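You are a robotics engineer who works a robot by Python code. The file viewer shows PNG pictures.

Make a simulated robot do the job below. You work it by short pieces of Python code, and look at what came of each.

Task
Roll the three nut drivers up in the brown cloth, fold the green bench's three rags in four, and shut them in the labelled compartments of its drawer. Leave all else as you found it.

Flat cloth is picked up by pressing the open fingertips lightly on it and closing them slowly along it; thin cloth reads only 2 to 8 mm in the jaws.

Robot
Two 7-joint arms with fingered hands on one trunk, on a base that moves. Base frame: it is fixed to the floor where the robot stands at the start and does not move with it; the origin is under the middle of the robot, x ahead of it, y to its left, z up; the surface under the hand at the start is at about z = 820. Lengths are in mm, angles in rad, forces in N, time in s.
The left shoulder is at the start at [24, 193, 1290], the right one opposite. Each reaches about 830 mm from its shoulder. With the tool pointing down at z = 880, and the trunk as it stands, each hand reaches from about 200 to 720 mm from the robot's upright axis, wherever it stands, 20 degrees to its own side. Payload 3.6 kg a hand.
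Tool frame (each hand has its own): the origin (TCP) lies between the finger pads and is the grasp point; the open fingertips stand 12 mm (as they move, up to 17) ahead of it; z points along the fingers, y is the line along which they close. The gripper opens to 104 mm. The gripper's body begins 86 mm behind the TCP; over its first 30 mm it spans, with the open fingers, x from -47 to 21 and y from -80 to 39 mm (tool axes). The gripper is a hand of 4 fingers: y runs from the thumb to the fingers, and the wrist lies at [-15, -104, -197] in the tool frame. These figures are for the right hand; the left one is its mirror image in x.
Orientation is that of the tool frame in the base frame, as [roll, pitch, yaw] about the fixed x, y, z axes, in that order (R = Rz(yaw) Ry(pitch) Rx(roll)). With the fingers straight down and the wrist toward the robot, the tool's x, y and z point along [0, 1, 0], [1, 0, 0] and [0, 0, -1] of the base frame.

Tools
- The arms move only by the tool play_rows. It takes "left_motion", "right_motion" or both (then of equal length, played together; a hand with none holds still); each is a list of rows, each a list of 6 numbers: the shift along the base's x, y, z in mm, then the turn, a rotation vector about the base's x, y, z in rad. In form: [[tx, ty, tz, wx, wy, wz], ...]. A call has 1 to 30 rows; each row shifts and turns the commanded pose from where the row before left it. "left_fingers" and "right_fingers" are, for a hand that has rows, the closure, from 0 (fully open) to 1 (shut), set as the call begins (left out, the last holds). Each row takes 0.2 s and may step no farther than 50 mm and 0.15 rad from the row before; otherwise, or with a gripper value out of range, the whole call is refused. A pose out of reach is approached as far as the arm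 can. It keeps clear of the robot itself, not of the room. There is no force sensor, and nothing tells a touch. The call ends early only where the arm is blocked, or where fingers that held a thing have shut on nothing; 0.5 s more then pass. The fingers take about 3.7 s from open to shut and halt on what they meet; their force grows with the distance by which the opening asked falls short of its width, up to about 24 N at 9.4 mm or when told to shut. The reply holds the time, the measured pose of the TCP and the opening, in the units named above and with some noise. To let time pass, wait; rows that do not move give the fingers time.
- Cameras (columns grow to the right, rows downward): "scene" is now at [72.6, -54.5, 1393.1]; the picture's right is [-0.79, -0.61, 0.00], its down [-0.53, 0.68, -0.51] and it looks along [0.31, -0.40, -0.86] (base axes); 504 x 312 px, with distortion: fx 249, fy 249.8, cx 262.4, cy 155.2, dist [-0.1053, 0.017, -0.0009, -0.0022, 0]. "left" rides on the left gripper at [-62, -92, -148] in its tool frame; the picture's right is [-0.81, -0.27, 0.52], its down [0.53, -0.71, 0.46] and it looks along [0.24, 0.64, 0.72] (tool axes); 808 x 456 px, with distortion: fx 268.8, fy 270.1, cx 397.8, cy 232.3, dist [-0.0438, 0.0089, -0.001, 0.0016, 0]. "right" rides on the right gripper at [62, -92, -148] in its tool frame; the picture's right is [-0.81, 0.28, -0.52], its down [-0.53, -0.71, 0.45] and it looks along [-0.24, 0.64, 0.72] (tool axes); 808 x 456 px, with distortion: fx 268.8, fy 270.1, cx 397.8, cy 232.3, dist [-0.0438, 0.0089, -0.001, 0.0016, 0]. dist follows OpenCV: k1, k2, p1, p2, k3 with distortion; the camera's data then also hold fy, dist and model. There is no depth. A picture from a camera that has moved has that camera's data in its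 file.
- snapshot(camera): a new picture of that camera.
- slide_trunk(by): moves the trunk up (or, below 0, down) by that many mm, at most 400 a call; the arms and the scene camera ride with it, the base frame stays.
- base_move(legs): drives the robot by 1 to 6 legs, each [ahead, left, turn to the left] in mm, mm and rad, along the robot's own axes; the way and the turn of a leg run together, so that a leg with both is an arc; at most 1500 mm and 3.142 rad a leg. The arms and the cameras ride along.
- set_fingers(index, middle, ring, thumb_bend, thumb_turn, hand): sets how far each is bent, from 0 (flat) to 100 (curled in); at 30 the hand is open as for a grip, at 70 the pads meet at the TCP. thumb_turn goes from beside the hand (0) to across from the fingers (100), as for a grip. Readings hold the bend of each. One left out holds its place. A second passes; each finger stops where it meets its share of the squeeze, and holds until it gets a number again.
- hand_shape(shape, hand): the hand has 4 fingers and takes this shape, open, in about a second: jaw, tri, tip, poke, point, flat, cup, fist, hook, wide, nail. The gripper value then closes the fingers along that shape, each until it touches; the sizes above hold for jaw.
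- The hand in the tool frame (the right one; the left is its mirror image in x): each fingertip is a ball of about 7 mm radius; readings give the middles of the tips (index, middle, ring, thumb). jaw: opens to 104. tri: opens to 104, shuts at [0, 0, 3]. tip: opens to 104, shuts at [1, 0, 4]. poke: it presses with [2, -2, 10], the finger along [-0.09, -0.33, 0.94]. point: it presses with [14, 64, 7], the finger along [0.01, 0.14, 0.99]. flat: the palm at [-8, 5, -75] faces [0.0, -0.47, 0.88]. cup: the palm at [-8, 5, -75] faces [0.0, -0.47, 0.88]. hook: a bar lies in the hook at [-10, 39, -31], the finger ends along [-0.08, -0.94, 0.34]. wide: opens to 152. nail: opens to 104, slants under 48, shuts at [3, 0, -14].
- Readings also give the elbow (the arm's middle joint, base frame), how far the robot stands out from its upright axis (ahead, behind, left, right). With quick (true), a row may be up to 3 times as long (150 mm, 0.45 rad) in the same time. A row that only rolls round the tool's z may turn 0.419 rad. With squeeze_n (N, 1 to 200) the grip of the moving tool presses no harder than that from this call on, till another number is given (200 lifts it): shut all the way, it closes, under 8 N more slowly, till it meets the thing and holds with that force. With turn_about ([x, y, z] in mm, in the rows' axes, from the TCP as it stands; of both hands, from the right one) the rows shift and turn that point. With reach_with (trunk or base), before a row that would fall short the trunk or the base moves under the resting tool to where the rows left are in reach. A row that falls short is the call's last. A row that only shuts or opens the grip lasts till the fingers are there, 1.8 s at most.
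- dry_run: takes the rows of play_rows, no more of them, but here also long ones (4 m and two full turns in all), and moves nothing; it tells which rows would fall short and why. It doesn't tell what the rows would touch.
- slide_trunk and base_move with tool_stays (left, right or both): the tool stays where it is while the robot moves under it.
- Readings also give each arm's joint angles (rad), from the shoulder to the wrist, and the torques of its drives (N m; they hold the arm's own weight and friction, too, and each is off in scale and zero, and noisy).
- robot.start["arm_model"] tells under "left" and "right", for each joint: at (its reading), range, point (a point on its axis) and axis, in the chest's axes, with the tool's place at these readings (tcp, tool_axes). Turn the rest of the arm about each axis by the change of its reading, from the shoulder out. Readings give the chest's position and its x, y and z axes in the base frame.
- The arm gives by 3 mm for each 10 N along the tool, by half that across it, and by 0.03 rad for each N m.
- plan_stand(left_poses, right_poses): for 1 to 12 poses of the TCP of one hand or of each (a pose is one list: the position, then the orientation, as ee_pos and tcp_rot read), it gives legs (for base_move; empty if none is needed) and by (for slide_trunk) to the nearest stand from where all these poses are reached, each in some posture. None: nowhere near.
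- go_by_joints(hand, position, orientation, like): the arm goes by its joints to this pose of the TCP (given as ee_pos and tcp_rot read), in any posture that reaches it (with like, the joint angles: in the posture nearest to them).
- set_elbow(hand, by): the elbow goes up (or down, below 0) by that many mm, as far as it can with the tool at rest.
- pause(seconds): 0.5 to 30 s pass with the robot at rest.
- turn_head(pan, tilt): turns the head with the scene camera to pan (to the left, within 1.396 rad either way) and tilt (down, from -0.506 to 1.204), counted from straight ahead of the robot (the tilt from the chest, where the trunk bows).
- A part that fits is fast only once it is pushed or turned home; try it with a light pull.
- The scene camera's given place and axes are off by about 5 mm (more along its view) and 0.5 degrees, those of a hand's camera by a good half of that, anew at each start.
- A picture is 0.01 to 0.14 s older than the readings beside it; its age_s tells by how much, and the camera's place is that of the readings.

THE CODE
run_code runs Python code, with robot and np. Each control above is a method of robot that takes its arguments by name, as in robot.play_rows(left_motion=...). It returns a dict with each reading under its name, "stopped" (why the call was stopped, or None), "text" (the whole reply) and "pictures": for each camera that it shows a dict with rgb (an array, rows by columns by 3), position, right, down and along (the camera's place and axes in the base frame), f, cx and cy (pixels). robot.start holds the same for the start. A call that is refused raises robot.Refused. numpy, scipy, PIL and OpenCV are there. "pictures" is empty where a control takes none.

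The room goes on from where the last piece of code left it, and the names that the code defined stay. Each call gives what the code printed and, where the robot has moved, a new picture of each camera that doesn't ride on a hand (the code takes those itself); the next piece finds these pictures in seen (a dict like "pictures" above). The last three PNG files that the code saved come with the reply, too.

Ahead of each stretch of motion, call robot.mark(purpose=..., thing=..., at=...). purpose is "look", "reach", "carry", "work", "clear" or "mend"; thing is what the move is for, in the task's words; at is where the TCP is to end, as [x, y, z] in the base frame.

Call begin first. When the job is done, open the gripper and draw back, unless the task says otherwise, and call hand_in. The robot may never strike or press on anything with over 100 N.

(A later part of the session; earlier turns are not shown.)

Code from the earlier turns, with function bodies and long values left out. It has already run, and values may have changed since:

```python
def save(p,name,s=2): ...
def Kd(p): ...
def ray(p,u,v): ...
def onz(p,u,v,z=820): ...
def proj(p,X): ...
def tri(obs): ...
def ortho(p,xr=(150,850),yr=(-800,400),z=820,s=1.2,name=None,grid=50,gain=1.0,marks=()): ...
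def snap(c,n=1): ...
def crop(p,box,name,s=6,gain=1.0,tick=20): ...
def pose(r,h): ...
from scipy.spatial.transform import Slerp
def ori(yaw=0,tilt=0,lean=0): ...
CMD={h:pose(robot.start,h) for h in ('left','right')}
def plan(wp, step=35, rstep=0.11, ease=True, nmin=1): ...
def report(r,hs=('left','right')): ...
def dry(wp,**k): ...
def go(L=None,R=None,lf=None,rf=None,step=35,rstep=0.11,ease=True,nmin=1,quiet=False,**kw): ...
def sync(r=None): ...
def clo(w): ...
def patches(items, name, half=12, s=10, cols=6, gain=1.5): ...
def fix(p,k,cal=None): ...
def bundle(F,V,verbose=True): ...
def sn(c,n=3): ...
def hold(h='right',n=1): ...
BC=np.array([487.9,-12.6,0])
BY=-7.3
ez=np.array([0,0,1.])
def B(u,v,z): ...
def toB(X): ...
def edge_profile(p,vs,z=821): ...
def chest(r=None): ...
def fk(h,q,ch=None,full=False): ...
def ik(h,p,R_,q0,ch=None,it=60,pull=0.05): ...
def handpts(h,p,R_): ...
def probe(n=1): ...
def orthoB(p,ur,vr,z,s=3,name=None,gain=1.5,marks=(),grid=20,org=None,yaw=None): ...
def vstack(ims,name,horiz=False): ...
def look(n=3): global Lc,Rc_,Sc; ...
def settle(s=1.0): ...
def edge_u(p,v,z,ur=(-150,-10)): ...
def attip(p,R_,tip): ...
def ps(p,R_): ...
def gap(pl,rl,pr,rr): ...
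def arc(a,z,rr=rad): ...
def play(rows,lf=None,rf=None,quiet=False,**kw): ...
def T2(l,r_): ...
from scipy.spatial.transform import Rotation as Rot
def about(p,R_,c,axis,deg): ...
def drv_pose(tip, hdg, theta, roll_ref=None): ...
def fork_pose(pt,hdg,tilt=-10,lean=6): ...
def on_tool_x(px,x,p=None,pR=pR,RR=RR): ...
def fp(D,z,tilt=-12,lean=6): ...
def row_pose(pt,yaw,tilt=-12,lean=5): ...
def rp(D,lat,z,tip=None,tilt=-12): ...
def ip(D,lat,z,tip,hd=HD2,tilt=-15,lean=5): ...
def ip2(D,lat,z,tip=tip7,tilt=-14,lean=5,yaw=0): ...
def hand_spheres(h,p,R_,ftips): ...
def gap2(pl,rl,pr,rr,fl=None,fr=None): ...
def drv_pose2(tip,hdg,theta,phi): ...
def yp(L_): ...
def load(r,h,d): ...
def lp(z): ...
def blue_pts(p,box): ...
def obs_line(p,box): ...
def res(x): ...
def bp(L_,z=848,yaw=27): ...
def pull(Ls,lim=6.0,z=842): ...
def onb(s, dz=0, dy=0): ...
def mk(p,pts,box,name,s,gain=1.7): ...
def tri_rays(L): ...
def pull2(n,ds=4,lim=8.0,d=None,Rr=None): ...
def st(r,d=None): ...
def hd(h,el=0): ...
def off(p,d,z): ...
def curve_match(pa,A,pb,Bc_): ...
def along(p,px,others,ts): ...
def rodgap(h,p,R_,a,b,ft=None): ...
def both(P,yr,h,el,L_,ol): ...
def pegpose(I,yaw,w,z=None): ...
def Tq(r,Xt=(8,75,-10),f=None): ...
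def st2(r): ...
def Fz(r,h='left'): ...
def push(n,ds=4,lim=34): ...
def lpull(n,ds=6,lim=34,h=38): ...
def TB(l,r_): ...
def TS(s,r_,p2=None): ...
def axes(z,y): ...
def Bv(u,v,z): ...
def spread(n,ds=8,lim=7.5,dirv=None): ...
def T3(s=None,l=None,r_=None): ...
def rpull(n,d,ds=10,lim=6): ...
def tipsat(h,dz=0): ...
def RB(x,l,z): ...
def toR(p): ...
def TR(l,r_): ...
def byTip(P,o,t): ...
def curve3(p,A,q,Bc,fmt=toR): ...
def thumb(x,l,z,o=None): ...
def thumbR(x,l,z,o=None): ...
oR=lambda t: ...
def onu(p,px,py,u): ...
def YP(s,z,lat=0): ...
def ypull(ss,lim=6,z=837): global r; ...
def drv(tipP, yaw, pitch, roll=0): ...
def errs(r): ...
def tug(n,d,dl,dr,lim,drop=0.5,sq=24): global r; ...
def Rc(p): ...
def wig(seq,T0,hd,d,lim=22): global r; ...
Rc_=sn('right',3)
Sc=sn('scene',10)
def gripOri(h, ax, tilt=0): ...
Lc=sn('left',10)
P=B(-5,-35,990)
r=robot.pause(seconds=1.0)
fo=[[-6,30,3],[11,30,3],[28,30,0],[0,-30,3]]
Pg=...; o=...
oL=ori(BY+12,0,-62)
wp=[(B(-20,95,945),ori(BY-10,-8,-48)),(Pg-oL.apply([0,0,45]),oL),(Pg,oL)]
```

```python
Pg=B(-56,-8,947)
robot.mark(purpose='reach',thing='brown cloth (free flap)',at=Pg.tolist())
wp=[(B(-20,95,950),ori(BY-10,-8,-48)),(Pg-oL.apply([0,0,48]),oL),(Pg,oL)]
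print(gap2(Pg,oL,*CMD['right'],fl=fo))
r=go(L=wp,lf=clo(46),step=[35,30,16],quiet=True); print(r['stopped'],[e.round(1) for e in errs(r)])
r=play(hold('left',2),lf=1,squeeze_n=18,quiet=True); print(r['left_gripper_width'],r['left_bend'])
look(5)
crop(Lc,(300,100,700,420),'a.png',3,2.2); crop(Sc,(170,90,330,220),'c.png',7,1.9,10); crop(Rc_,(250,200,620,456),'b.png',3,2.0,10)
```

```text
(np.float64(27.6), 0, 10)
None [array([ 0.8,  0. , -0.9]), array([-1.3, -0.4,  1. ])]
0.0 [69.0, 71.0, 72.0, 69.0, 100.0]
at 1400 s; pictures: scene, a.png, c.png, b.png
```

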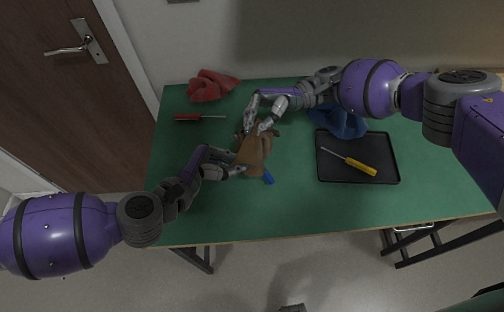

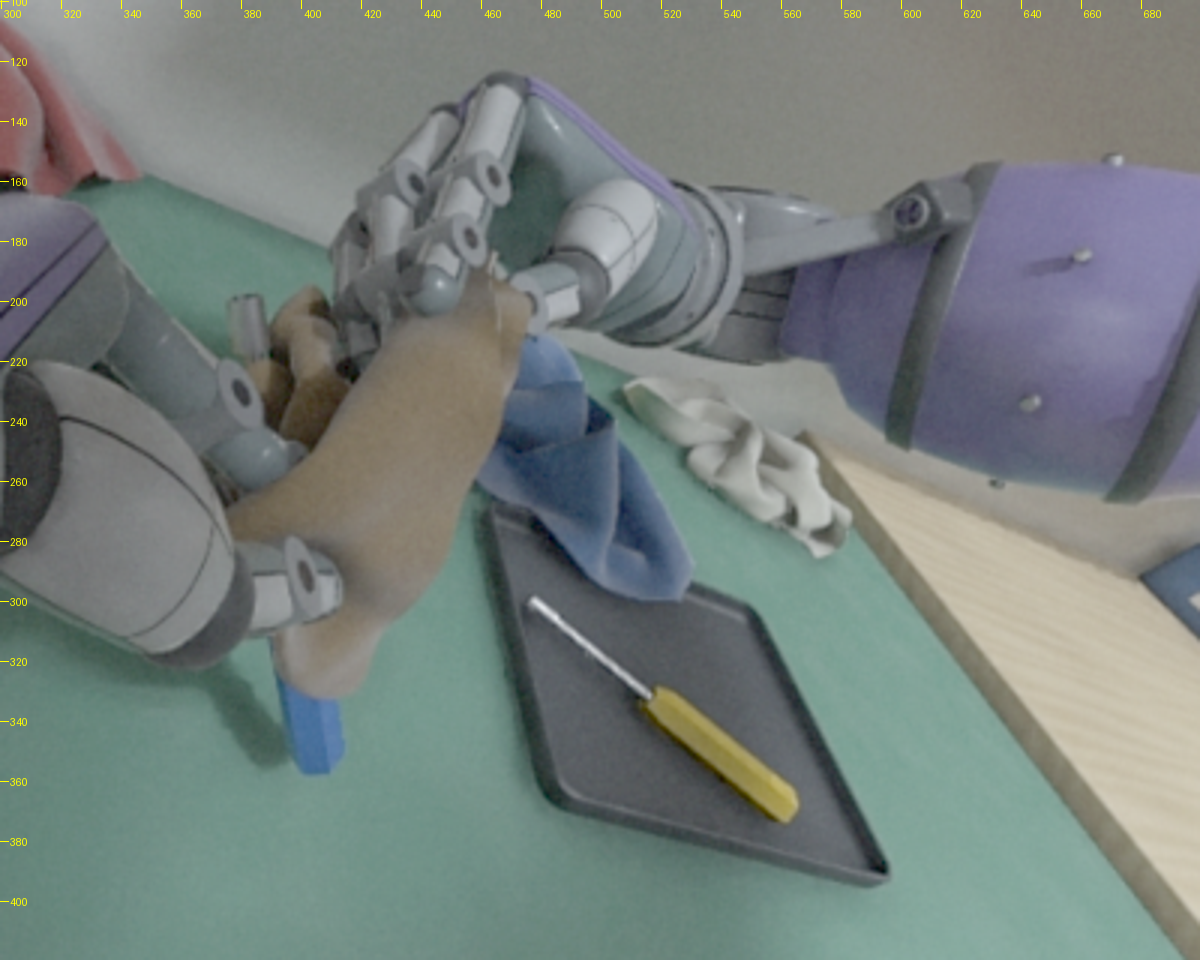

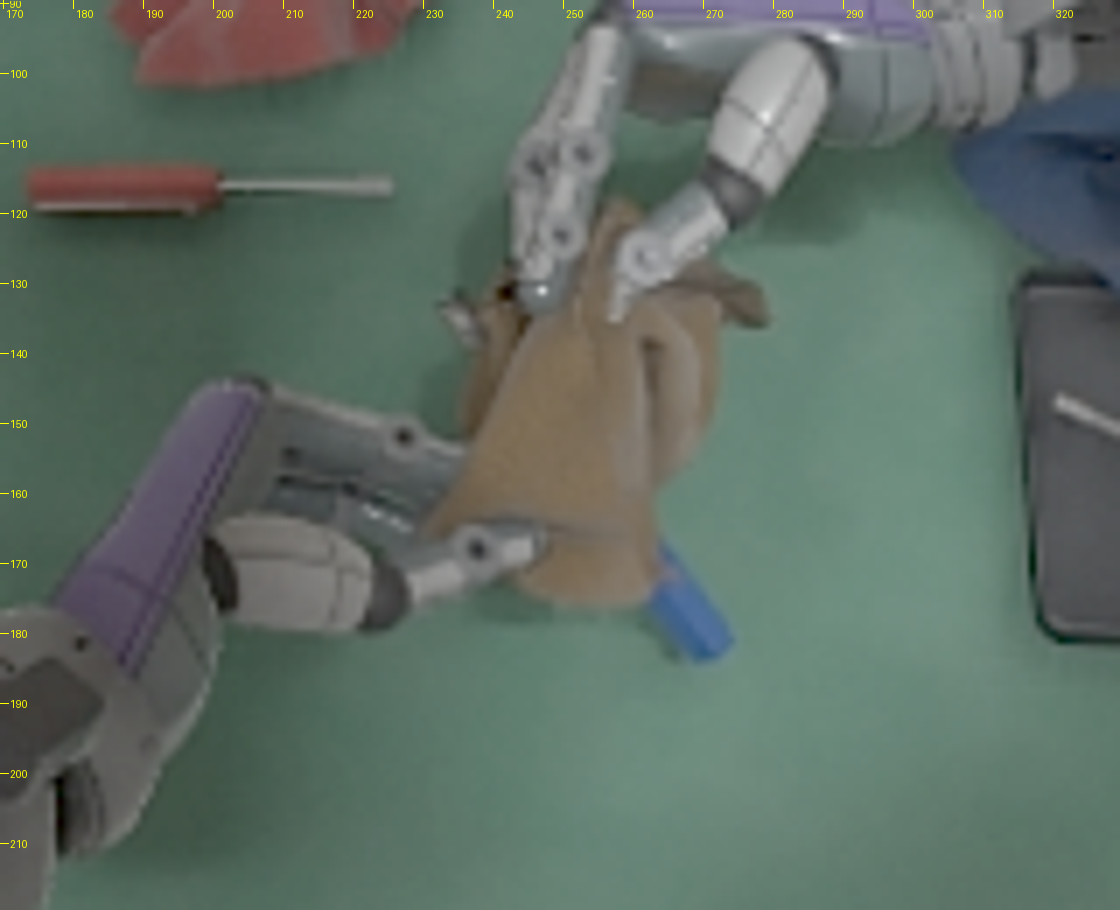

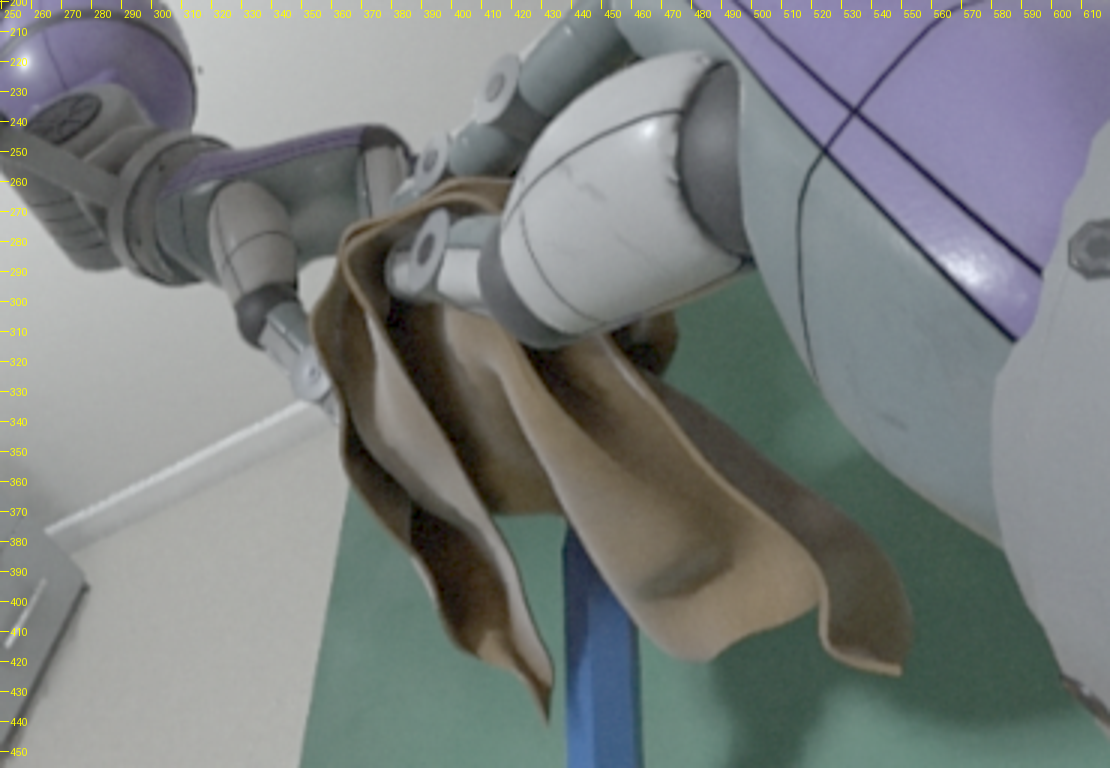

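```python
pl,rl=CMD['left']; pr,rr=CMD['right']
robot.mark(purpose='mend',thing='brown cloth (set the blue nut driver down)',at=(pr+Bv(10,50,-68)).tolist())
wL=[(pl+Bv(0,5,-20),rl),(pl+Bv(5,65,-50),rl)]; wR=[(pr+Bv(2,5,-22),rr),(pr+Bv(10,50,-68),rr)]
print([gap2(*a,*b) for a,b in zip(wL,wR)])
r=go(L=wL,R=wR,step=16,quiet=True); print(r['stopped'],[e.round(1) for e in errs(r)])
r=play(hold('right',2),rf=clo(60),quiet=True); print(r['stopped'],r['right_gripper_width'])
pr,rr=CMD['right']
robot.mark(purpose='clear',thing='brown cloth',at=B(-10,-120,960).tolist())
r=go(R=[(pr-rr.apply([0,0,45])+ez*25,rr),(B(0,-130,965),ori(BY+30,-15,40))],step=25,quiet=True); print(r['stopped'],r['left_bend'])
look(5)
crop(Lc,(300,100,700,456),'a.png',3,2.2); crop(Sc,(150,90,330,220),'c.png',6,1.9,10); crop(Rc_,(180,120,560,456),'b.png',3,2.0,10)
```

```text
[(np.float64(40.9), 1, 5), (np.float64(46.6), 0, 5)]
None [array([ -0.5, -10.5,   0.6]), array([ -5.4, -16.8,  11.3])]
None 59.1
None [69.0, 71.0, 72.0, 69.0, 100.0]
at 1404 s; pictures: scene, a.png, c.png, b.png
```

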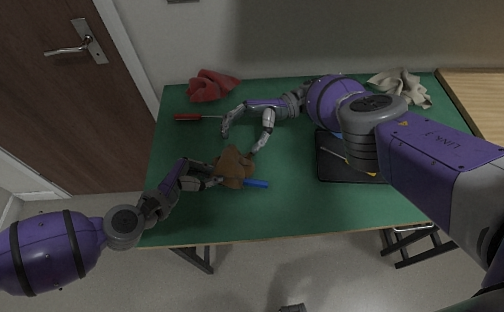

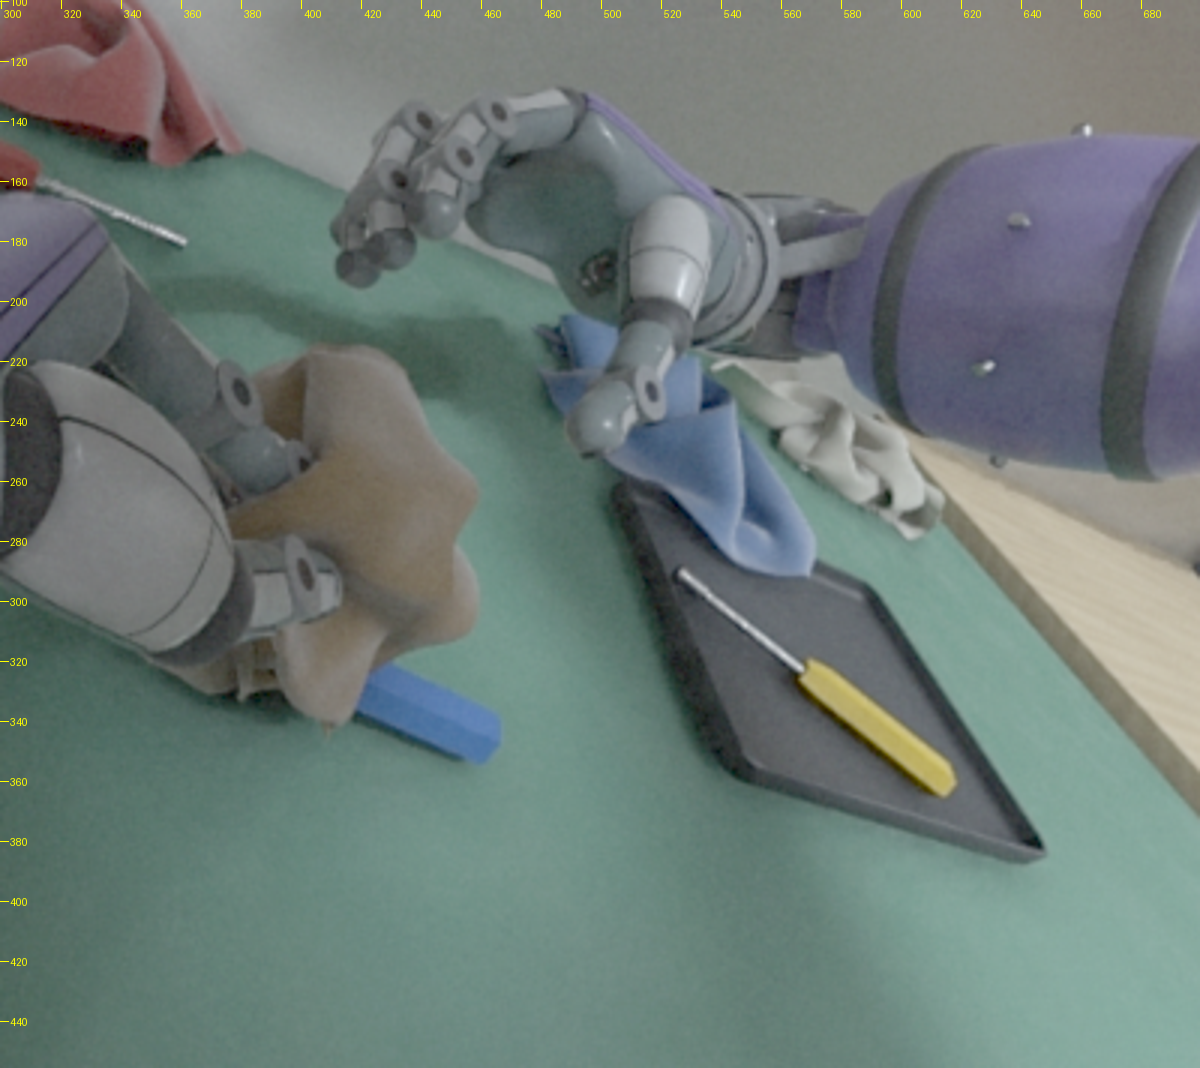

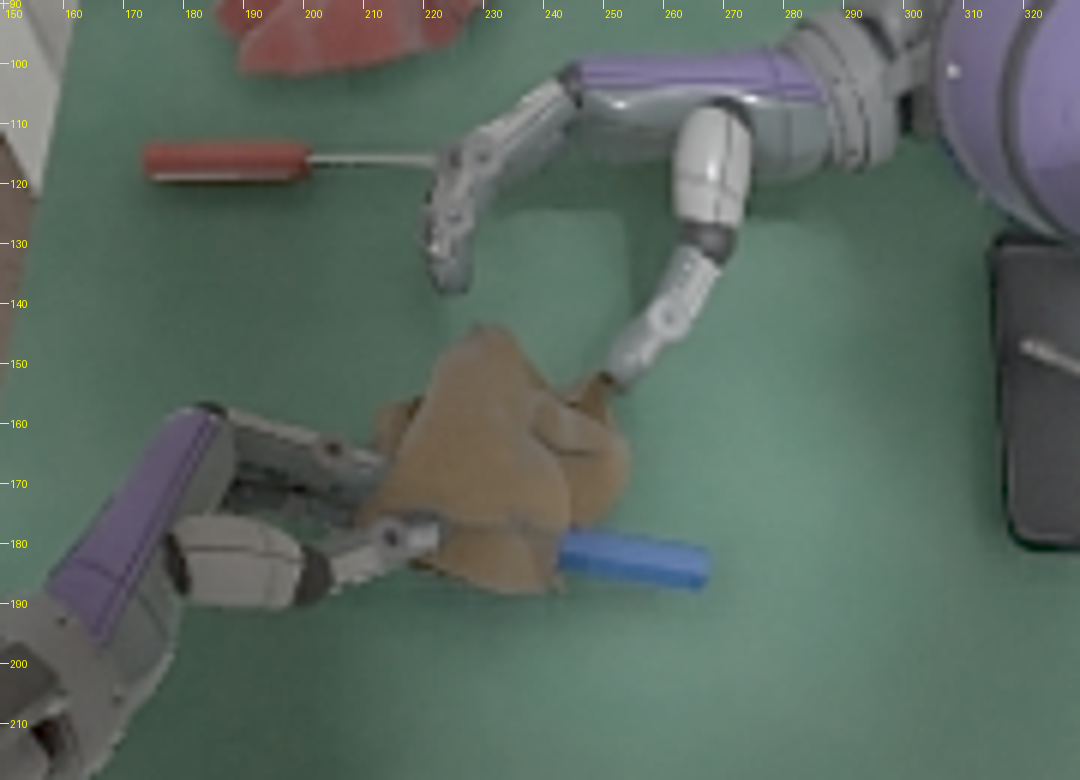

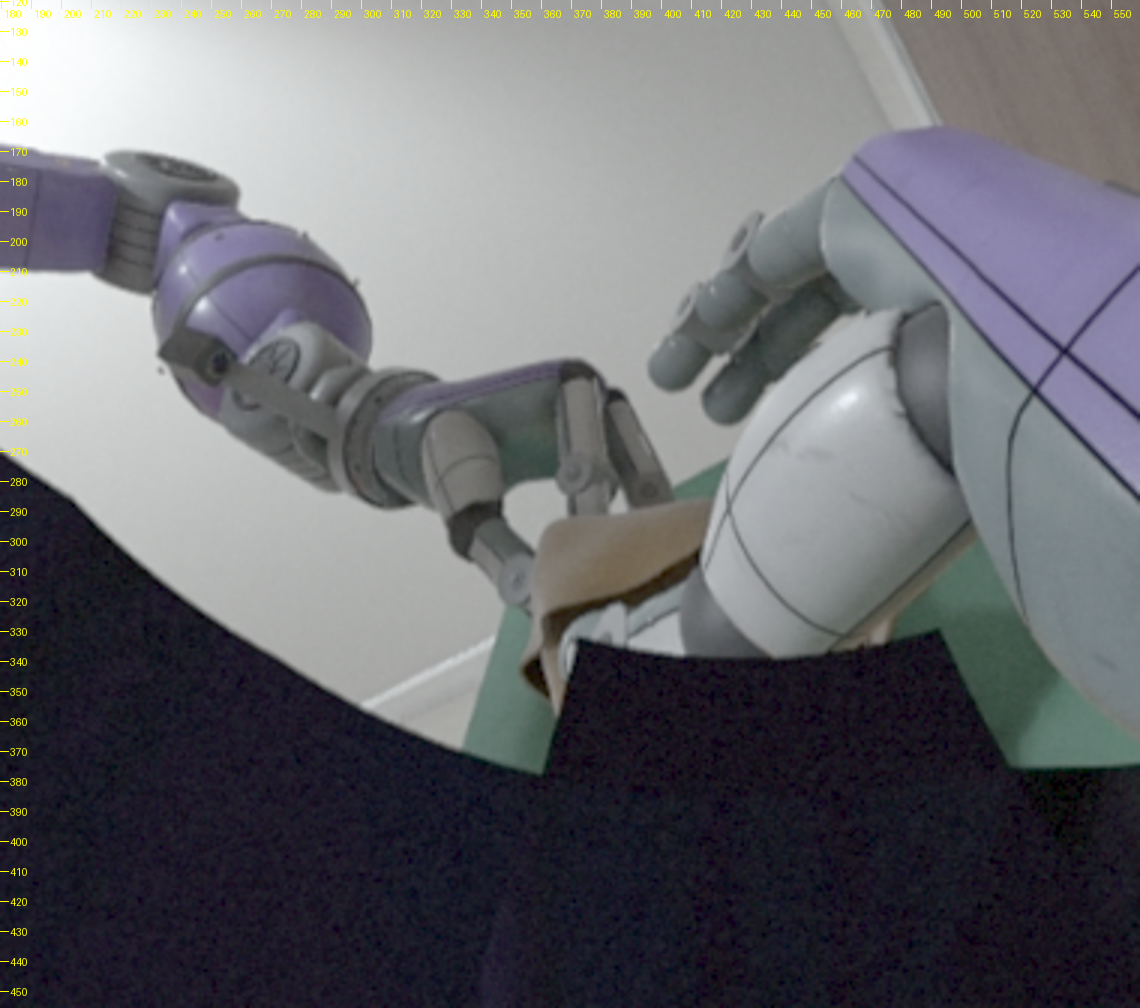

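```python
print(r['text'])
print([e.round(1) for e in errs(r)])
for h in CMD: print(h,toB(pose(r,h)[0]).round(),np.degrees((pose(r,h)[1]*CMD[h][1].inv()).magnitude()).round(1))
print([j['range'] for j in robot.start['arm_model']['right']['joints']] if 'joints' in robot.start['arm_model']['right'] else robot.start['arm_model']['right'].keys())
```

```text
clock: 1404.1
left_ee_pos: [442.5, 40.7, 897.1]
left_tcp_rot: [3.138, 1.082, 1.646]
left_gripper_width: 0.0
left_shape: jaw
left_bend: [69.0, 71.0, 72.0, 69.0, 100.0]
left_fingertips: [[-7.2, 4.0, 5.0], [11.5, 0.9, 4.7], [27.1, -0.1, 1.1], [-1.2, -9.3, 2.9]]
left_joint angles: [0.918, 0.953, -1.6, 1.902, 2.138, 0.361, 0.056]
left_joint torques: [8.63, 2.89, 5.87, 4.17, -0.01, 0.46, -0.18]
left_elbow: [209.0, 430.0, 1128.9]
right_ee_pos: [495.4, -20.5, 944.8]
right_tcp_rot: [2.431, -1.166, -3.09]
right_gripper_width: 59.1
right_shape: jaw
right_bend: [47.0, 47.0, 47.0, 48.0, 99.0]
right_fingertips: [[5.3, 37.5, 3.3], [-10.9, 37.3, 4.0], [-26.9, 37.5, 1.6], [0.1, -38.6, 3.3]]
right_joint angles: [1.251, 0.147, -1.777, 0.201, -0.005, 1.681, 2.136]
right_joint torques: [14.5, 0.38, 1.78, -0.43, 0.91, 0.78, -0.2]
right_elbow: [343.0, -210.0, 1119.0]
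right hand out of reach, approached as far as the arm can: row 2 (row 2: the arm is stretched; short by 28.0 mm and 0.0 rad)
right joints allow a turn about the tool's z of: [0.0, 0.0]
trunk travel left (down, up): [-510.0, 27.0]
robot x, y, heading: [55.7, -4.3, -0.001]
stands out: [590.0, 260.0, 500.0, 300.0]
chest position: [60.5, 0.0, 1292.5]
chest axes: [[0.9734, -0.0001, -0.229], [0.0001, 1.0, 0.0], [0.229, 0.0, 0.9734]]
head pan, tilt: [-0.201, 1.0]
[array([-0.8, -9.9,  0.1]), array([  8.4, 123.1, -20.2])]
left [-52.  47. 897.] 0.2
right [  8.  -7. 945.] 50.4
dict_keys(['at', 'range', 'point', 'axis', 'slides', 'tcp', 'tool_axes'])
at 1404 s; pictures: none, as the robot has not moved
```

```python
sync()
pr,rr=CMD['right']
wR=[(B(-15,-65,975),ori(BY+50,-15,62)),(B(-40,-130,965),ori(BY+20,-15,35)),(B(-45,-120,930),ori(BY+5,-10,10))]
dry({'right':wR})
print([gap2(*CMD['left'],*b) for b in wR])
```

```text
dry 18 every row is in reach
right fingertips at the last pose, as now bent (base frame): [[465.0, -120.0, 934.0], [465.0, -137.0, 931.0], [465.0, -153.0, 931.0], [391.0, -123.0, 921.0]]
[(np.float64(106.0), 0, 5), (np.float64(159.3), 0, 0), (np.float64(145.4), 0, 0)]
at 1404 s; pictures: scene
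```

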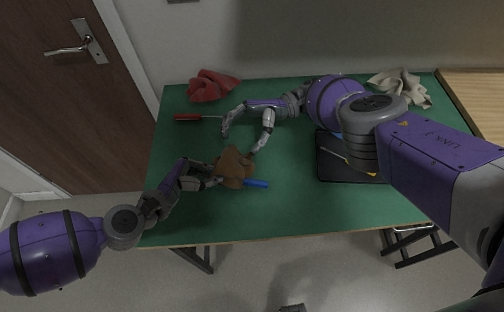

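```python
pl,rl=CMD['left']
wR=[(B(-10,-65,975),ori(BY+50,-15,62)),(B(-30,-130,965),ori(BY+25,-15,45)),(B(-40,-130,940),ori(BY+15,-15,35))]
wL=[(B(-50,60,915),rl),(B(-40,65,985),ori(BY+8,-5,-58)),(B(-30,60,1050),ori(BY+0,-10,-50))]
print([gap2(*a,*b) for a,b in zip(wL,wR)])
d_=dry({'left':wL,'right':wR})
if 'every row' in d_['text']:
    robot.mark(purpose='mend',thing='brown cloth (lift it to let it open)',at=wL[-1][0].tolist())
    r=go(L=wL,R=wR,step=22,quiet=True); print(r['stopped'],[e.round(1) for e in errs(r)],r['left_bend'])
    look(5)
    crop(Lc,(250,150,650,456),'a.png',3,2.2); crop(Sc,(130,70,330,220),'c.png',6,1.9,10); crop(Rc_,(100,20,560,456),'b.png',3,2.0,20)
```

```text
[(np.float64(107.0), 0, 5), (np.float64(157.0), 0, 0), (np.float64(181.2), 0, 1)]
dry 13 every row is in reach
left fingertips at the last pose, as now bent (base frame): [[469.0, 42.0, 1054.0], [470.0, 55.0, 1039.0], [472.0, 68.0, 1030.0], [457.0, 49.0, 1048.0]]
right fingertips at the last pose, as now bent (base frame): [[466.0, -124.0, 950.0], [471.0, -138.0, 941.0], [475.0, -152.0, 934.0], [396.0, -139.0, 928.0]]
None [array([-0. ,  0.4,  0.3]), array([ 0.1,  0.4, -0.2])] [69.0, 71.0, 72.0, 69.0, 100.0]
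at 1408 s; pictures: scene, a.png, c.png, b.png
```

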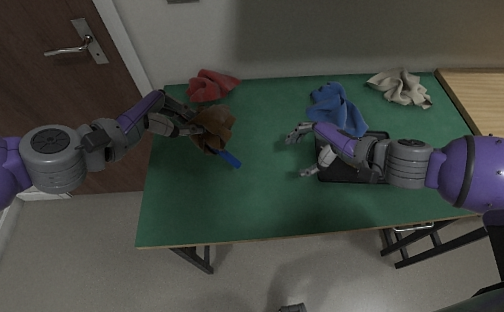

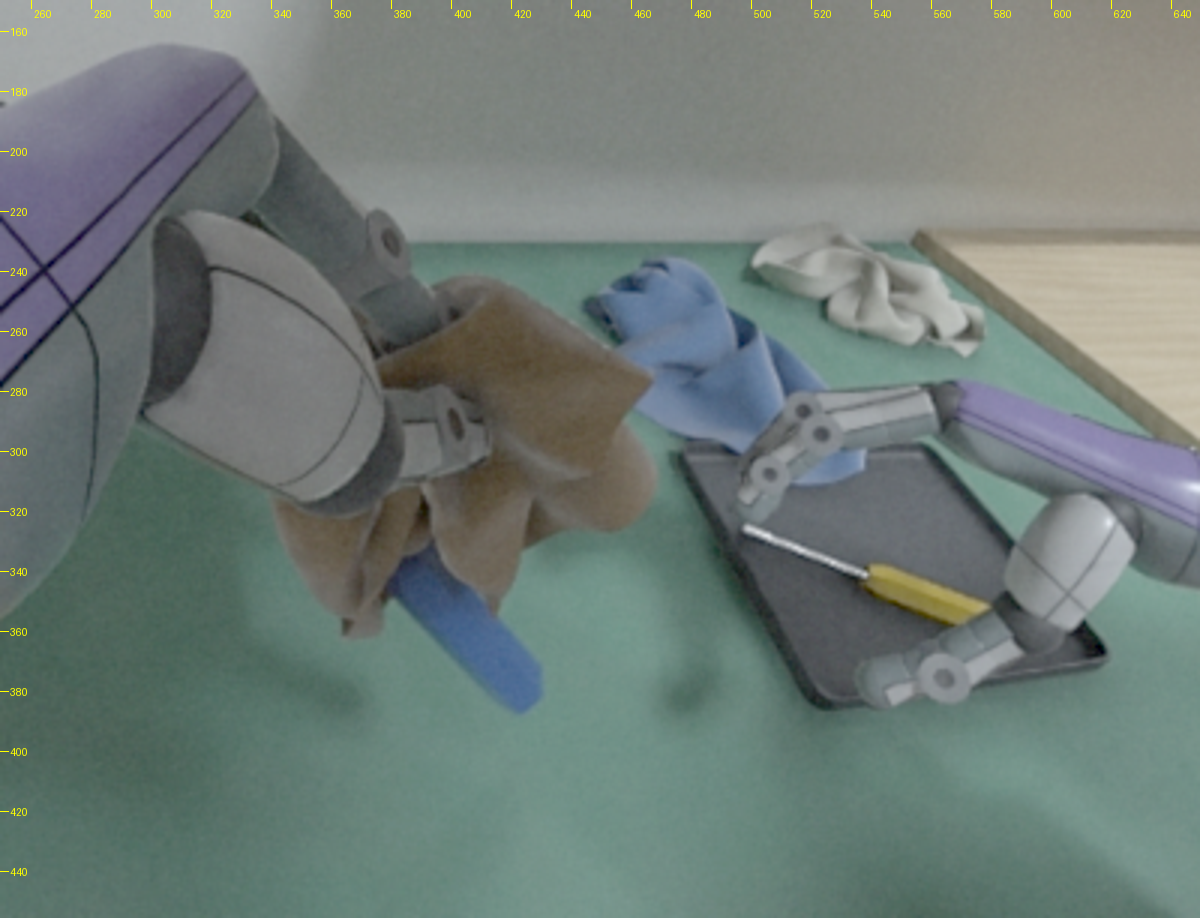

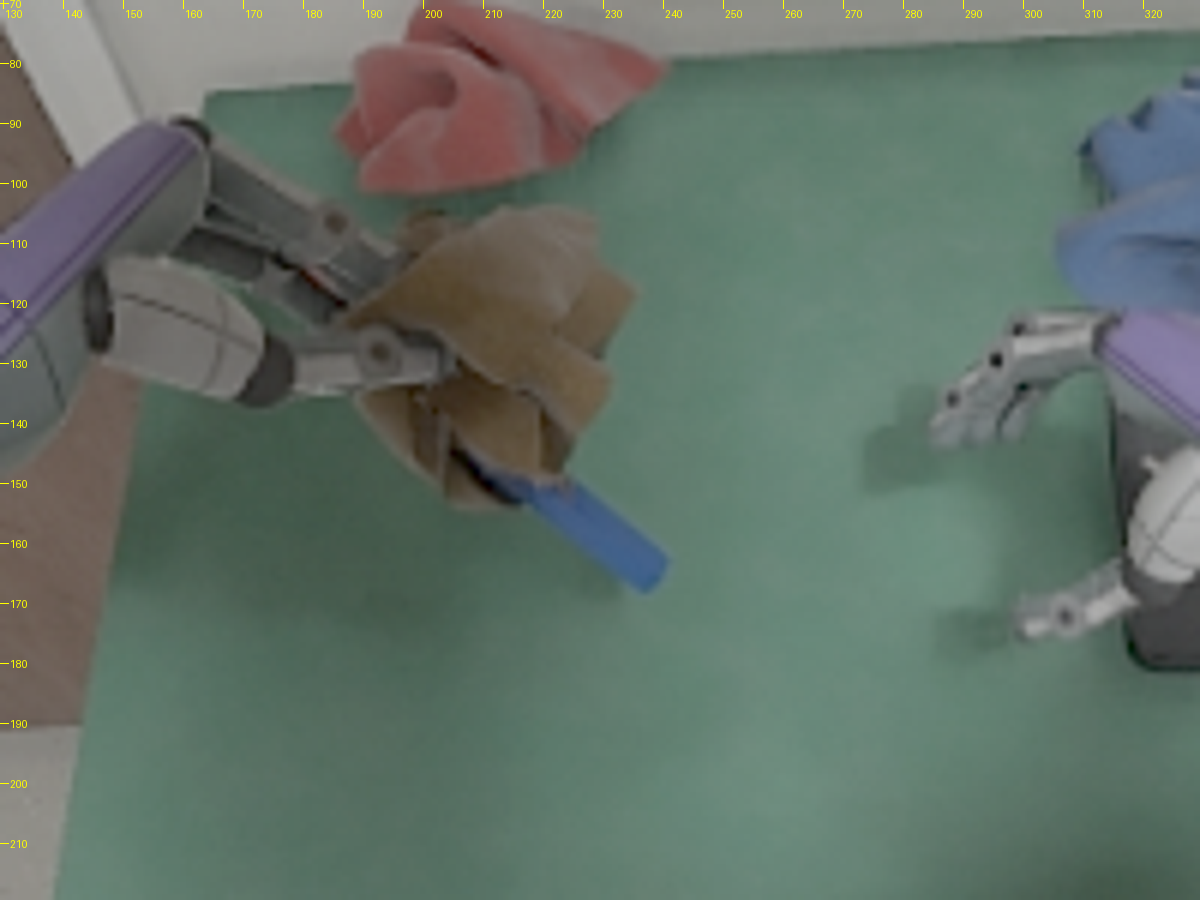

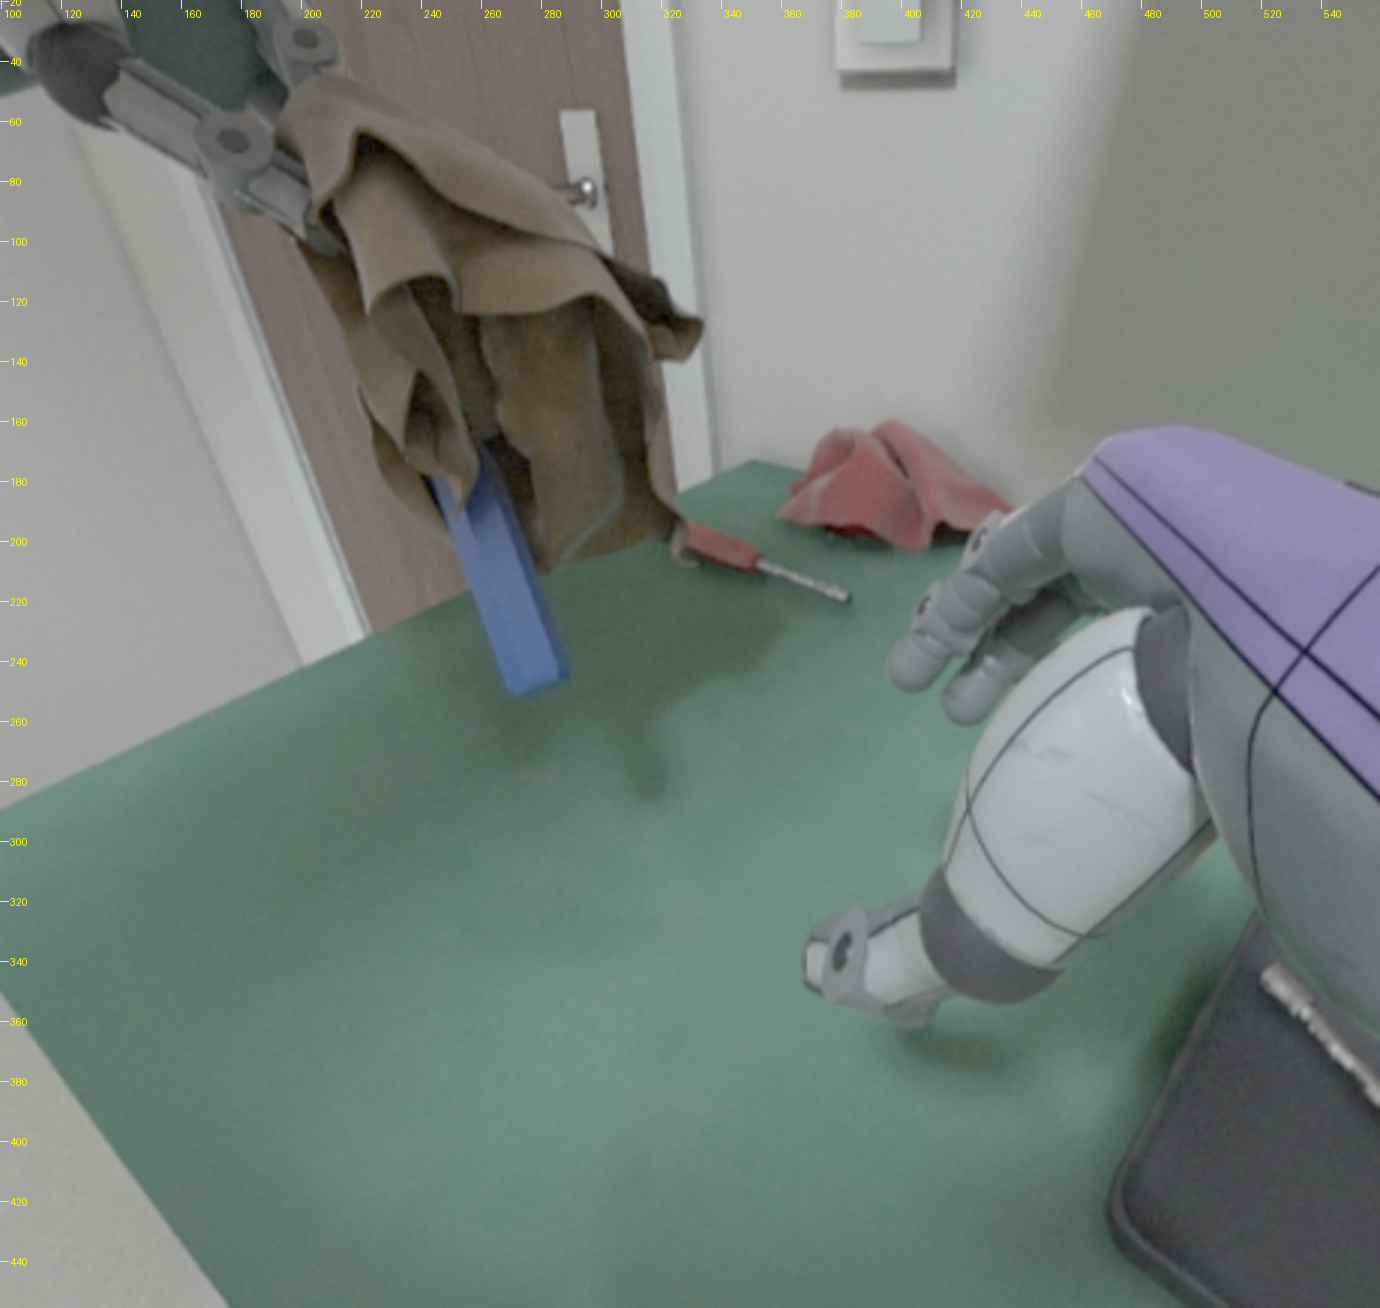

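```python
bb,e=tri([(Sc,238.5,165),(Lc,426,380),(Rc_,280,247)]); print(toB(bb).round(),e)
nb,e=tri([(Sc,207,146),(Lc,385,338),(Rc_,252,173)]); print(toB(nb).round(),e,np.linalg.norm(nb-bb))
axb=(nb-bb)/np.linalg.norm(nb-bb); print(toB(BC+axb).round(2))
for tl in (0,15,30):
    oG=gripOri('right',axb,tl); Pg=bb+axb*50-oG.apply([0,0,1])
    print(tl,'z',toB(BC+oG.apply([0,0,1])).round(2),'y',toB(BC+oG.apply([0,1,0])).round(2),toB(Pg).round(),gap2(*CMD['left'],Pg,oG))
    dry({'right':[(Pg-oG.apply([0,0,50]),oG),(Pg,oG)]})
```

```text
[-44.  -3. 922.] [0.5, 0.3, 0.3]
[-24.  52. 976.] [6.4, 4.3, 3.6] 79.82667134657193
[0.25 0.69 0.68]
0 z [ 0.23  0.64 -0.73] y [ 0.94 -0.34 -0.  ] [-32.  31. 956.] (np.float64(56.5), 33, 30)
dry 9 every row is in reach
right fingertips at the last pose, as now bent (base frame): [[496.0, 12.0, 958.0], [491.0, 1.0, 946.0], [485.0, -12.0, 938.0], [427.0, 42.0, 954.0]]
15 z [-0.02  0.71 -0.71] y [ 0.97 -0.16 -0.19] [-32.  31. 956.] (np.float64(54.2), 33, 30)
dry 9 every row is in reach
right fingertips at the last pose, as now bent (base frame): [[497.0, 18.0, 951.0], [492.0, 7.0, 939.0], [487.0, -5.0, 930.0], [425.0, 35.0, 962.0]]
30 z [-0.27  0.72 -0.63] y [ 0.93  0.02 -0.37] [-31.  31. 956.] (np.float64(55.4), 33, 30)
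dry 10 every row is in reach
right fingertips at the last pose, as now bent (base frame): [[496.0, 26.0, 945.0], [490.0, 15.0, 933.0], [487.0, 2.0, 924.0], [425.0, 28.0, 969.0]]
at 1408 s; pictures: scene
```

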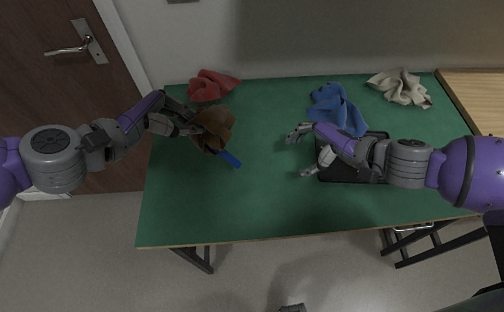

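```python
oG=gripOri('right',axb,0); Pg=bb+axb*36-oG.apply([0,0,2])
robot.mark(purpose='reach',thing='blue nut driver',at=Pg.tolist())
wR=[(Pg-axb*55-oG.apply([0,0,15]),oG),(Pg,oG)]
d_=dry({'right':wR+[(Pg-axb*60,oG)]})
r=go(R=wR,rf=clo(50),step=[30,16],quiet=True); print(r['stopped'],[e.round(1) for e in errs(r)])
r=play(hold('right',3),rf=1,squeeze_n=7,quiet=True); print(r['right_gripper_width'],r['right_bend'])
look(3)
crop(Lc,(250,150,650,456),'a.png',3,2.2); crop(Rc_,(200,60,560,400),'b.png',3,2.0,20)
```

```text
dry 11 every row is in reach
right fingertips at the last pose, as now bent (base frame): [[471.0, -37.0, 908.0], [465.0, -48.0, 897.0], [460.0, -61.0, 888.0], [402.0, -7.0, 905.0]]
None [array([0. , 0.1, 0.8]), array([-0.5,  0.8, -0.3])]
13.7 [65.0, 67.0, 70.0, 62.0, 100.0]
at 1413 s; pictures: scene, a.png, b.png
```

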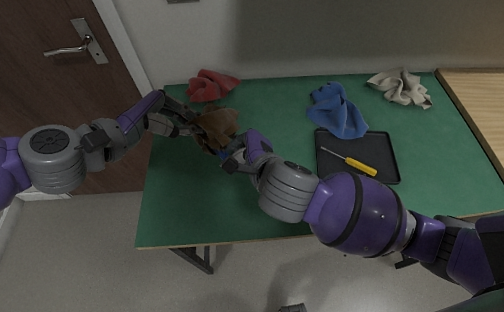

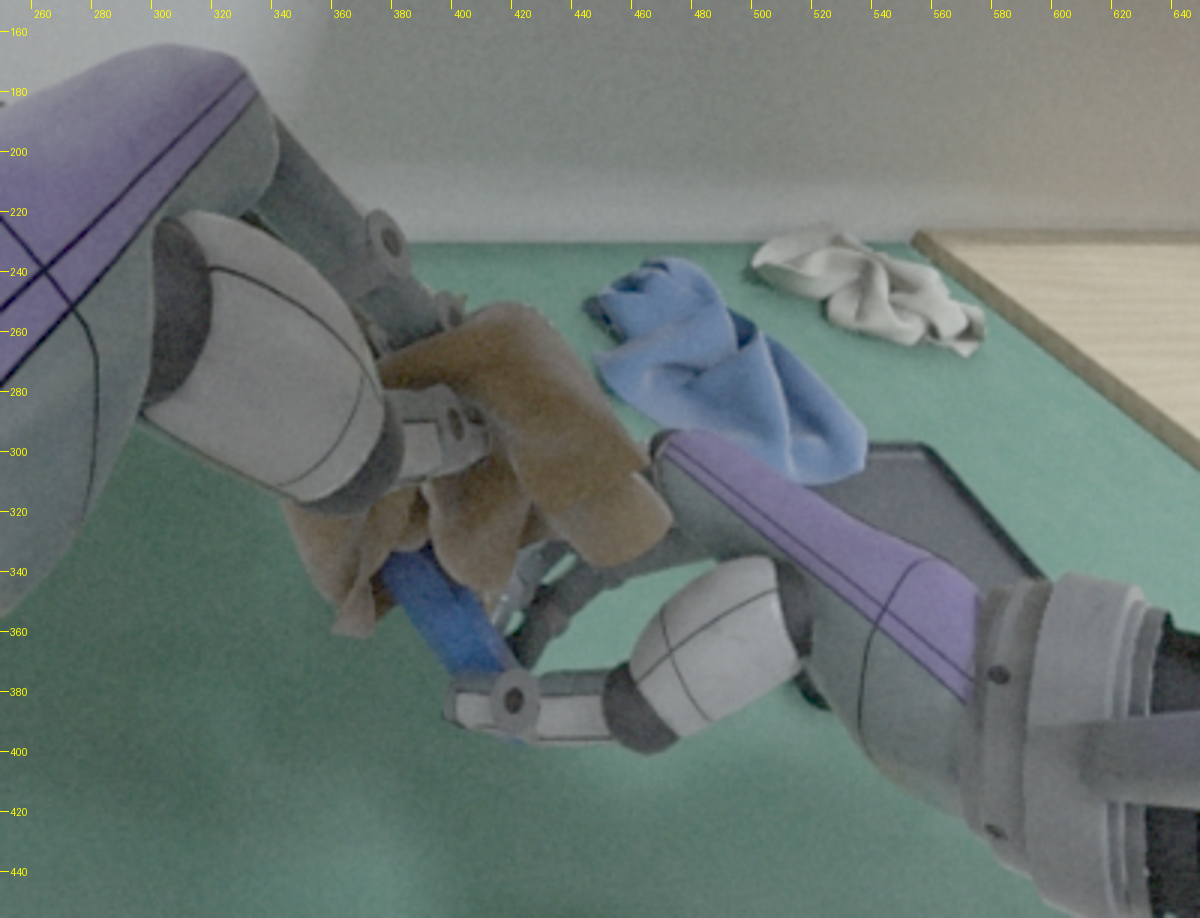

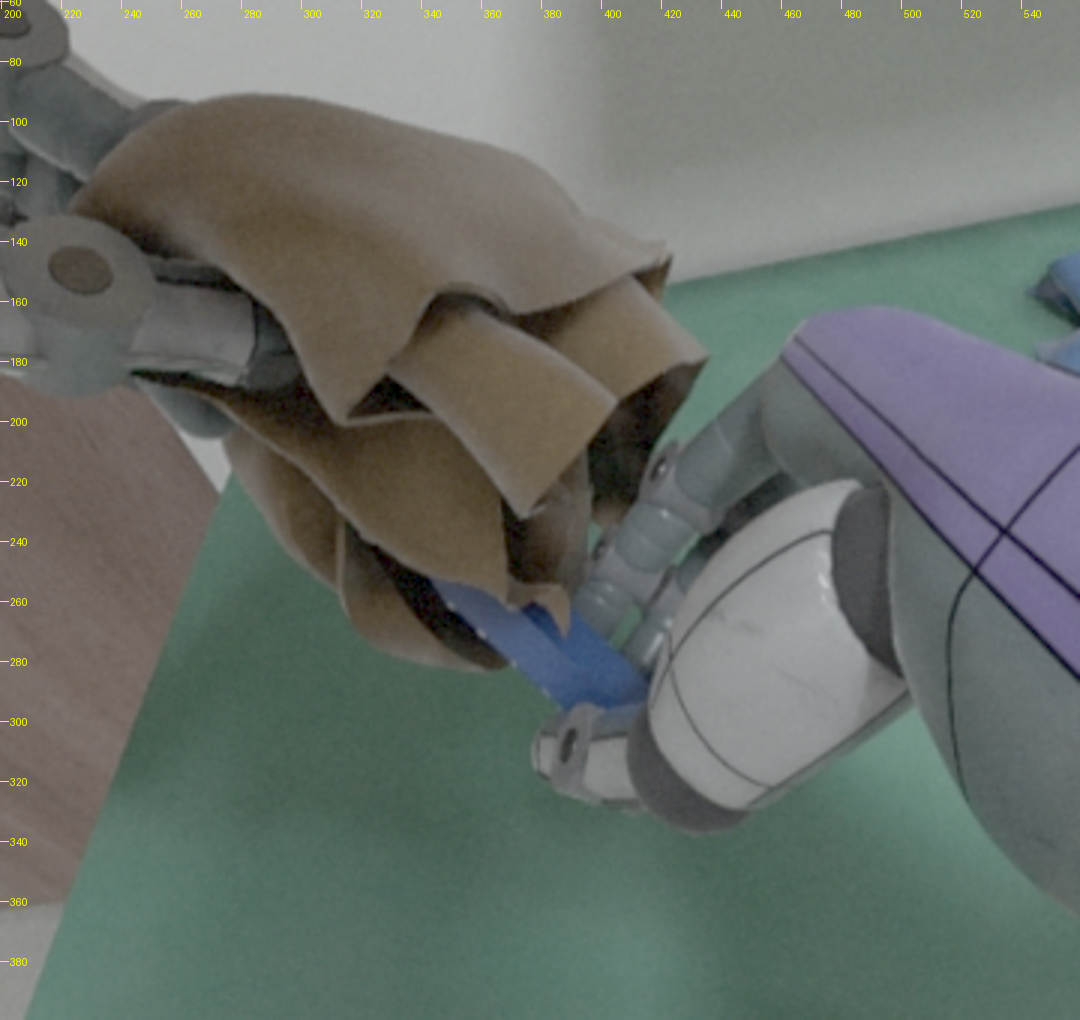

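```python
ax2=Bv(0.18,0.88,0.44); ax2/=np.linalg.norm(ax2); oG2=gripOri('right',ax2,0)
PR=B(-40,-50,940); PL=PR+ax2*170; oL4=ori(BY-8,-10,-58)
wL=[((CMD['left'][0]+PL)/2+ez*8,Slerp([0,1],Rot.concatenate([CMD['left'][1],oL4]))(.5)),(PL,oL4)]
wR=[((CMD['right'][0]+PR)/2,Slerp([0,1],Rot.concatenate([oG,oG2]))(.5)),(PR,oG2)]
d_=dry({'left':wL+[(PL+ax2*40,oL4)],'right':wR+[(PR-ax2*40,oG2)]})
robot.mark(purpose='mend',thing='blue nut driver (draw it out of the cloth)',at=PR.tolist())
r=go(L=wL,R=wR,rf=1,squeeze_n=24,step=14,quiet=True); print(r['stopped'],r['right_gripper_width'],[e.round(1) for e in errs(r)])
tug(8,ax2,5,5,10)
look(4)
crop(Lc,(300,150,700,456),'a.png',3,2.2); crop(Rc_,(180,60,520,400),'b.png',3,2.0,20); crop(Sc,(130,70,330,220),'c.png',6,1.9,10)
```

```text
dry 5 every row is in reach
left fingertips at the last pose, as now bent (base frame): [[504.0, 112.0, 1038.0], [507.0, 123.0, 1021.0], [511.0, 134.0, 1011.0], [494.0, 121.0, 1031.0]]
right fingertips at the last pose, as now bent (base frame): [[445.0, -88.0, 922.0], [438.0, -102.0, 914.0], [430.0, -116.0, 911.0], [414.0, -83.0, 920.0]]
None 10.1 [array([-0.2, -0.1,  1.1]), array([ 0.1,  0.8, -0.3])]
0 e 2.7 10.1 [65.0, 67.0, 70.0, 63.0] [68.0, 71.0, 72.0, 70.0] None
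1 e 5.7 10.1 [66.0, 67.0, 70.0, 63.0] [68.0, 71.0, 72.0, 70.0] None
2 e 8.7 10.1 [66.0, 67.0, 70.0, 63.0] [68.0, 71.0, 72.0, 70.0] None
3 e 11.6 9.5 [66.0, 68.0, 70.0, 63.0] [68.0, 71.0, 72.0, 70.0] None
at 1420 s; pictures: scene, a.png, b.png, c.png
```

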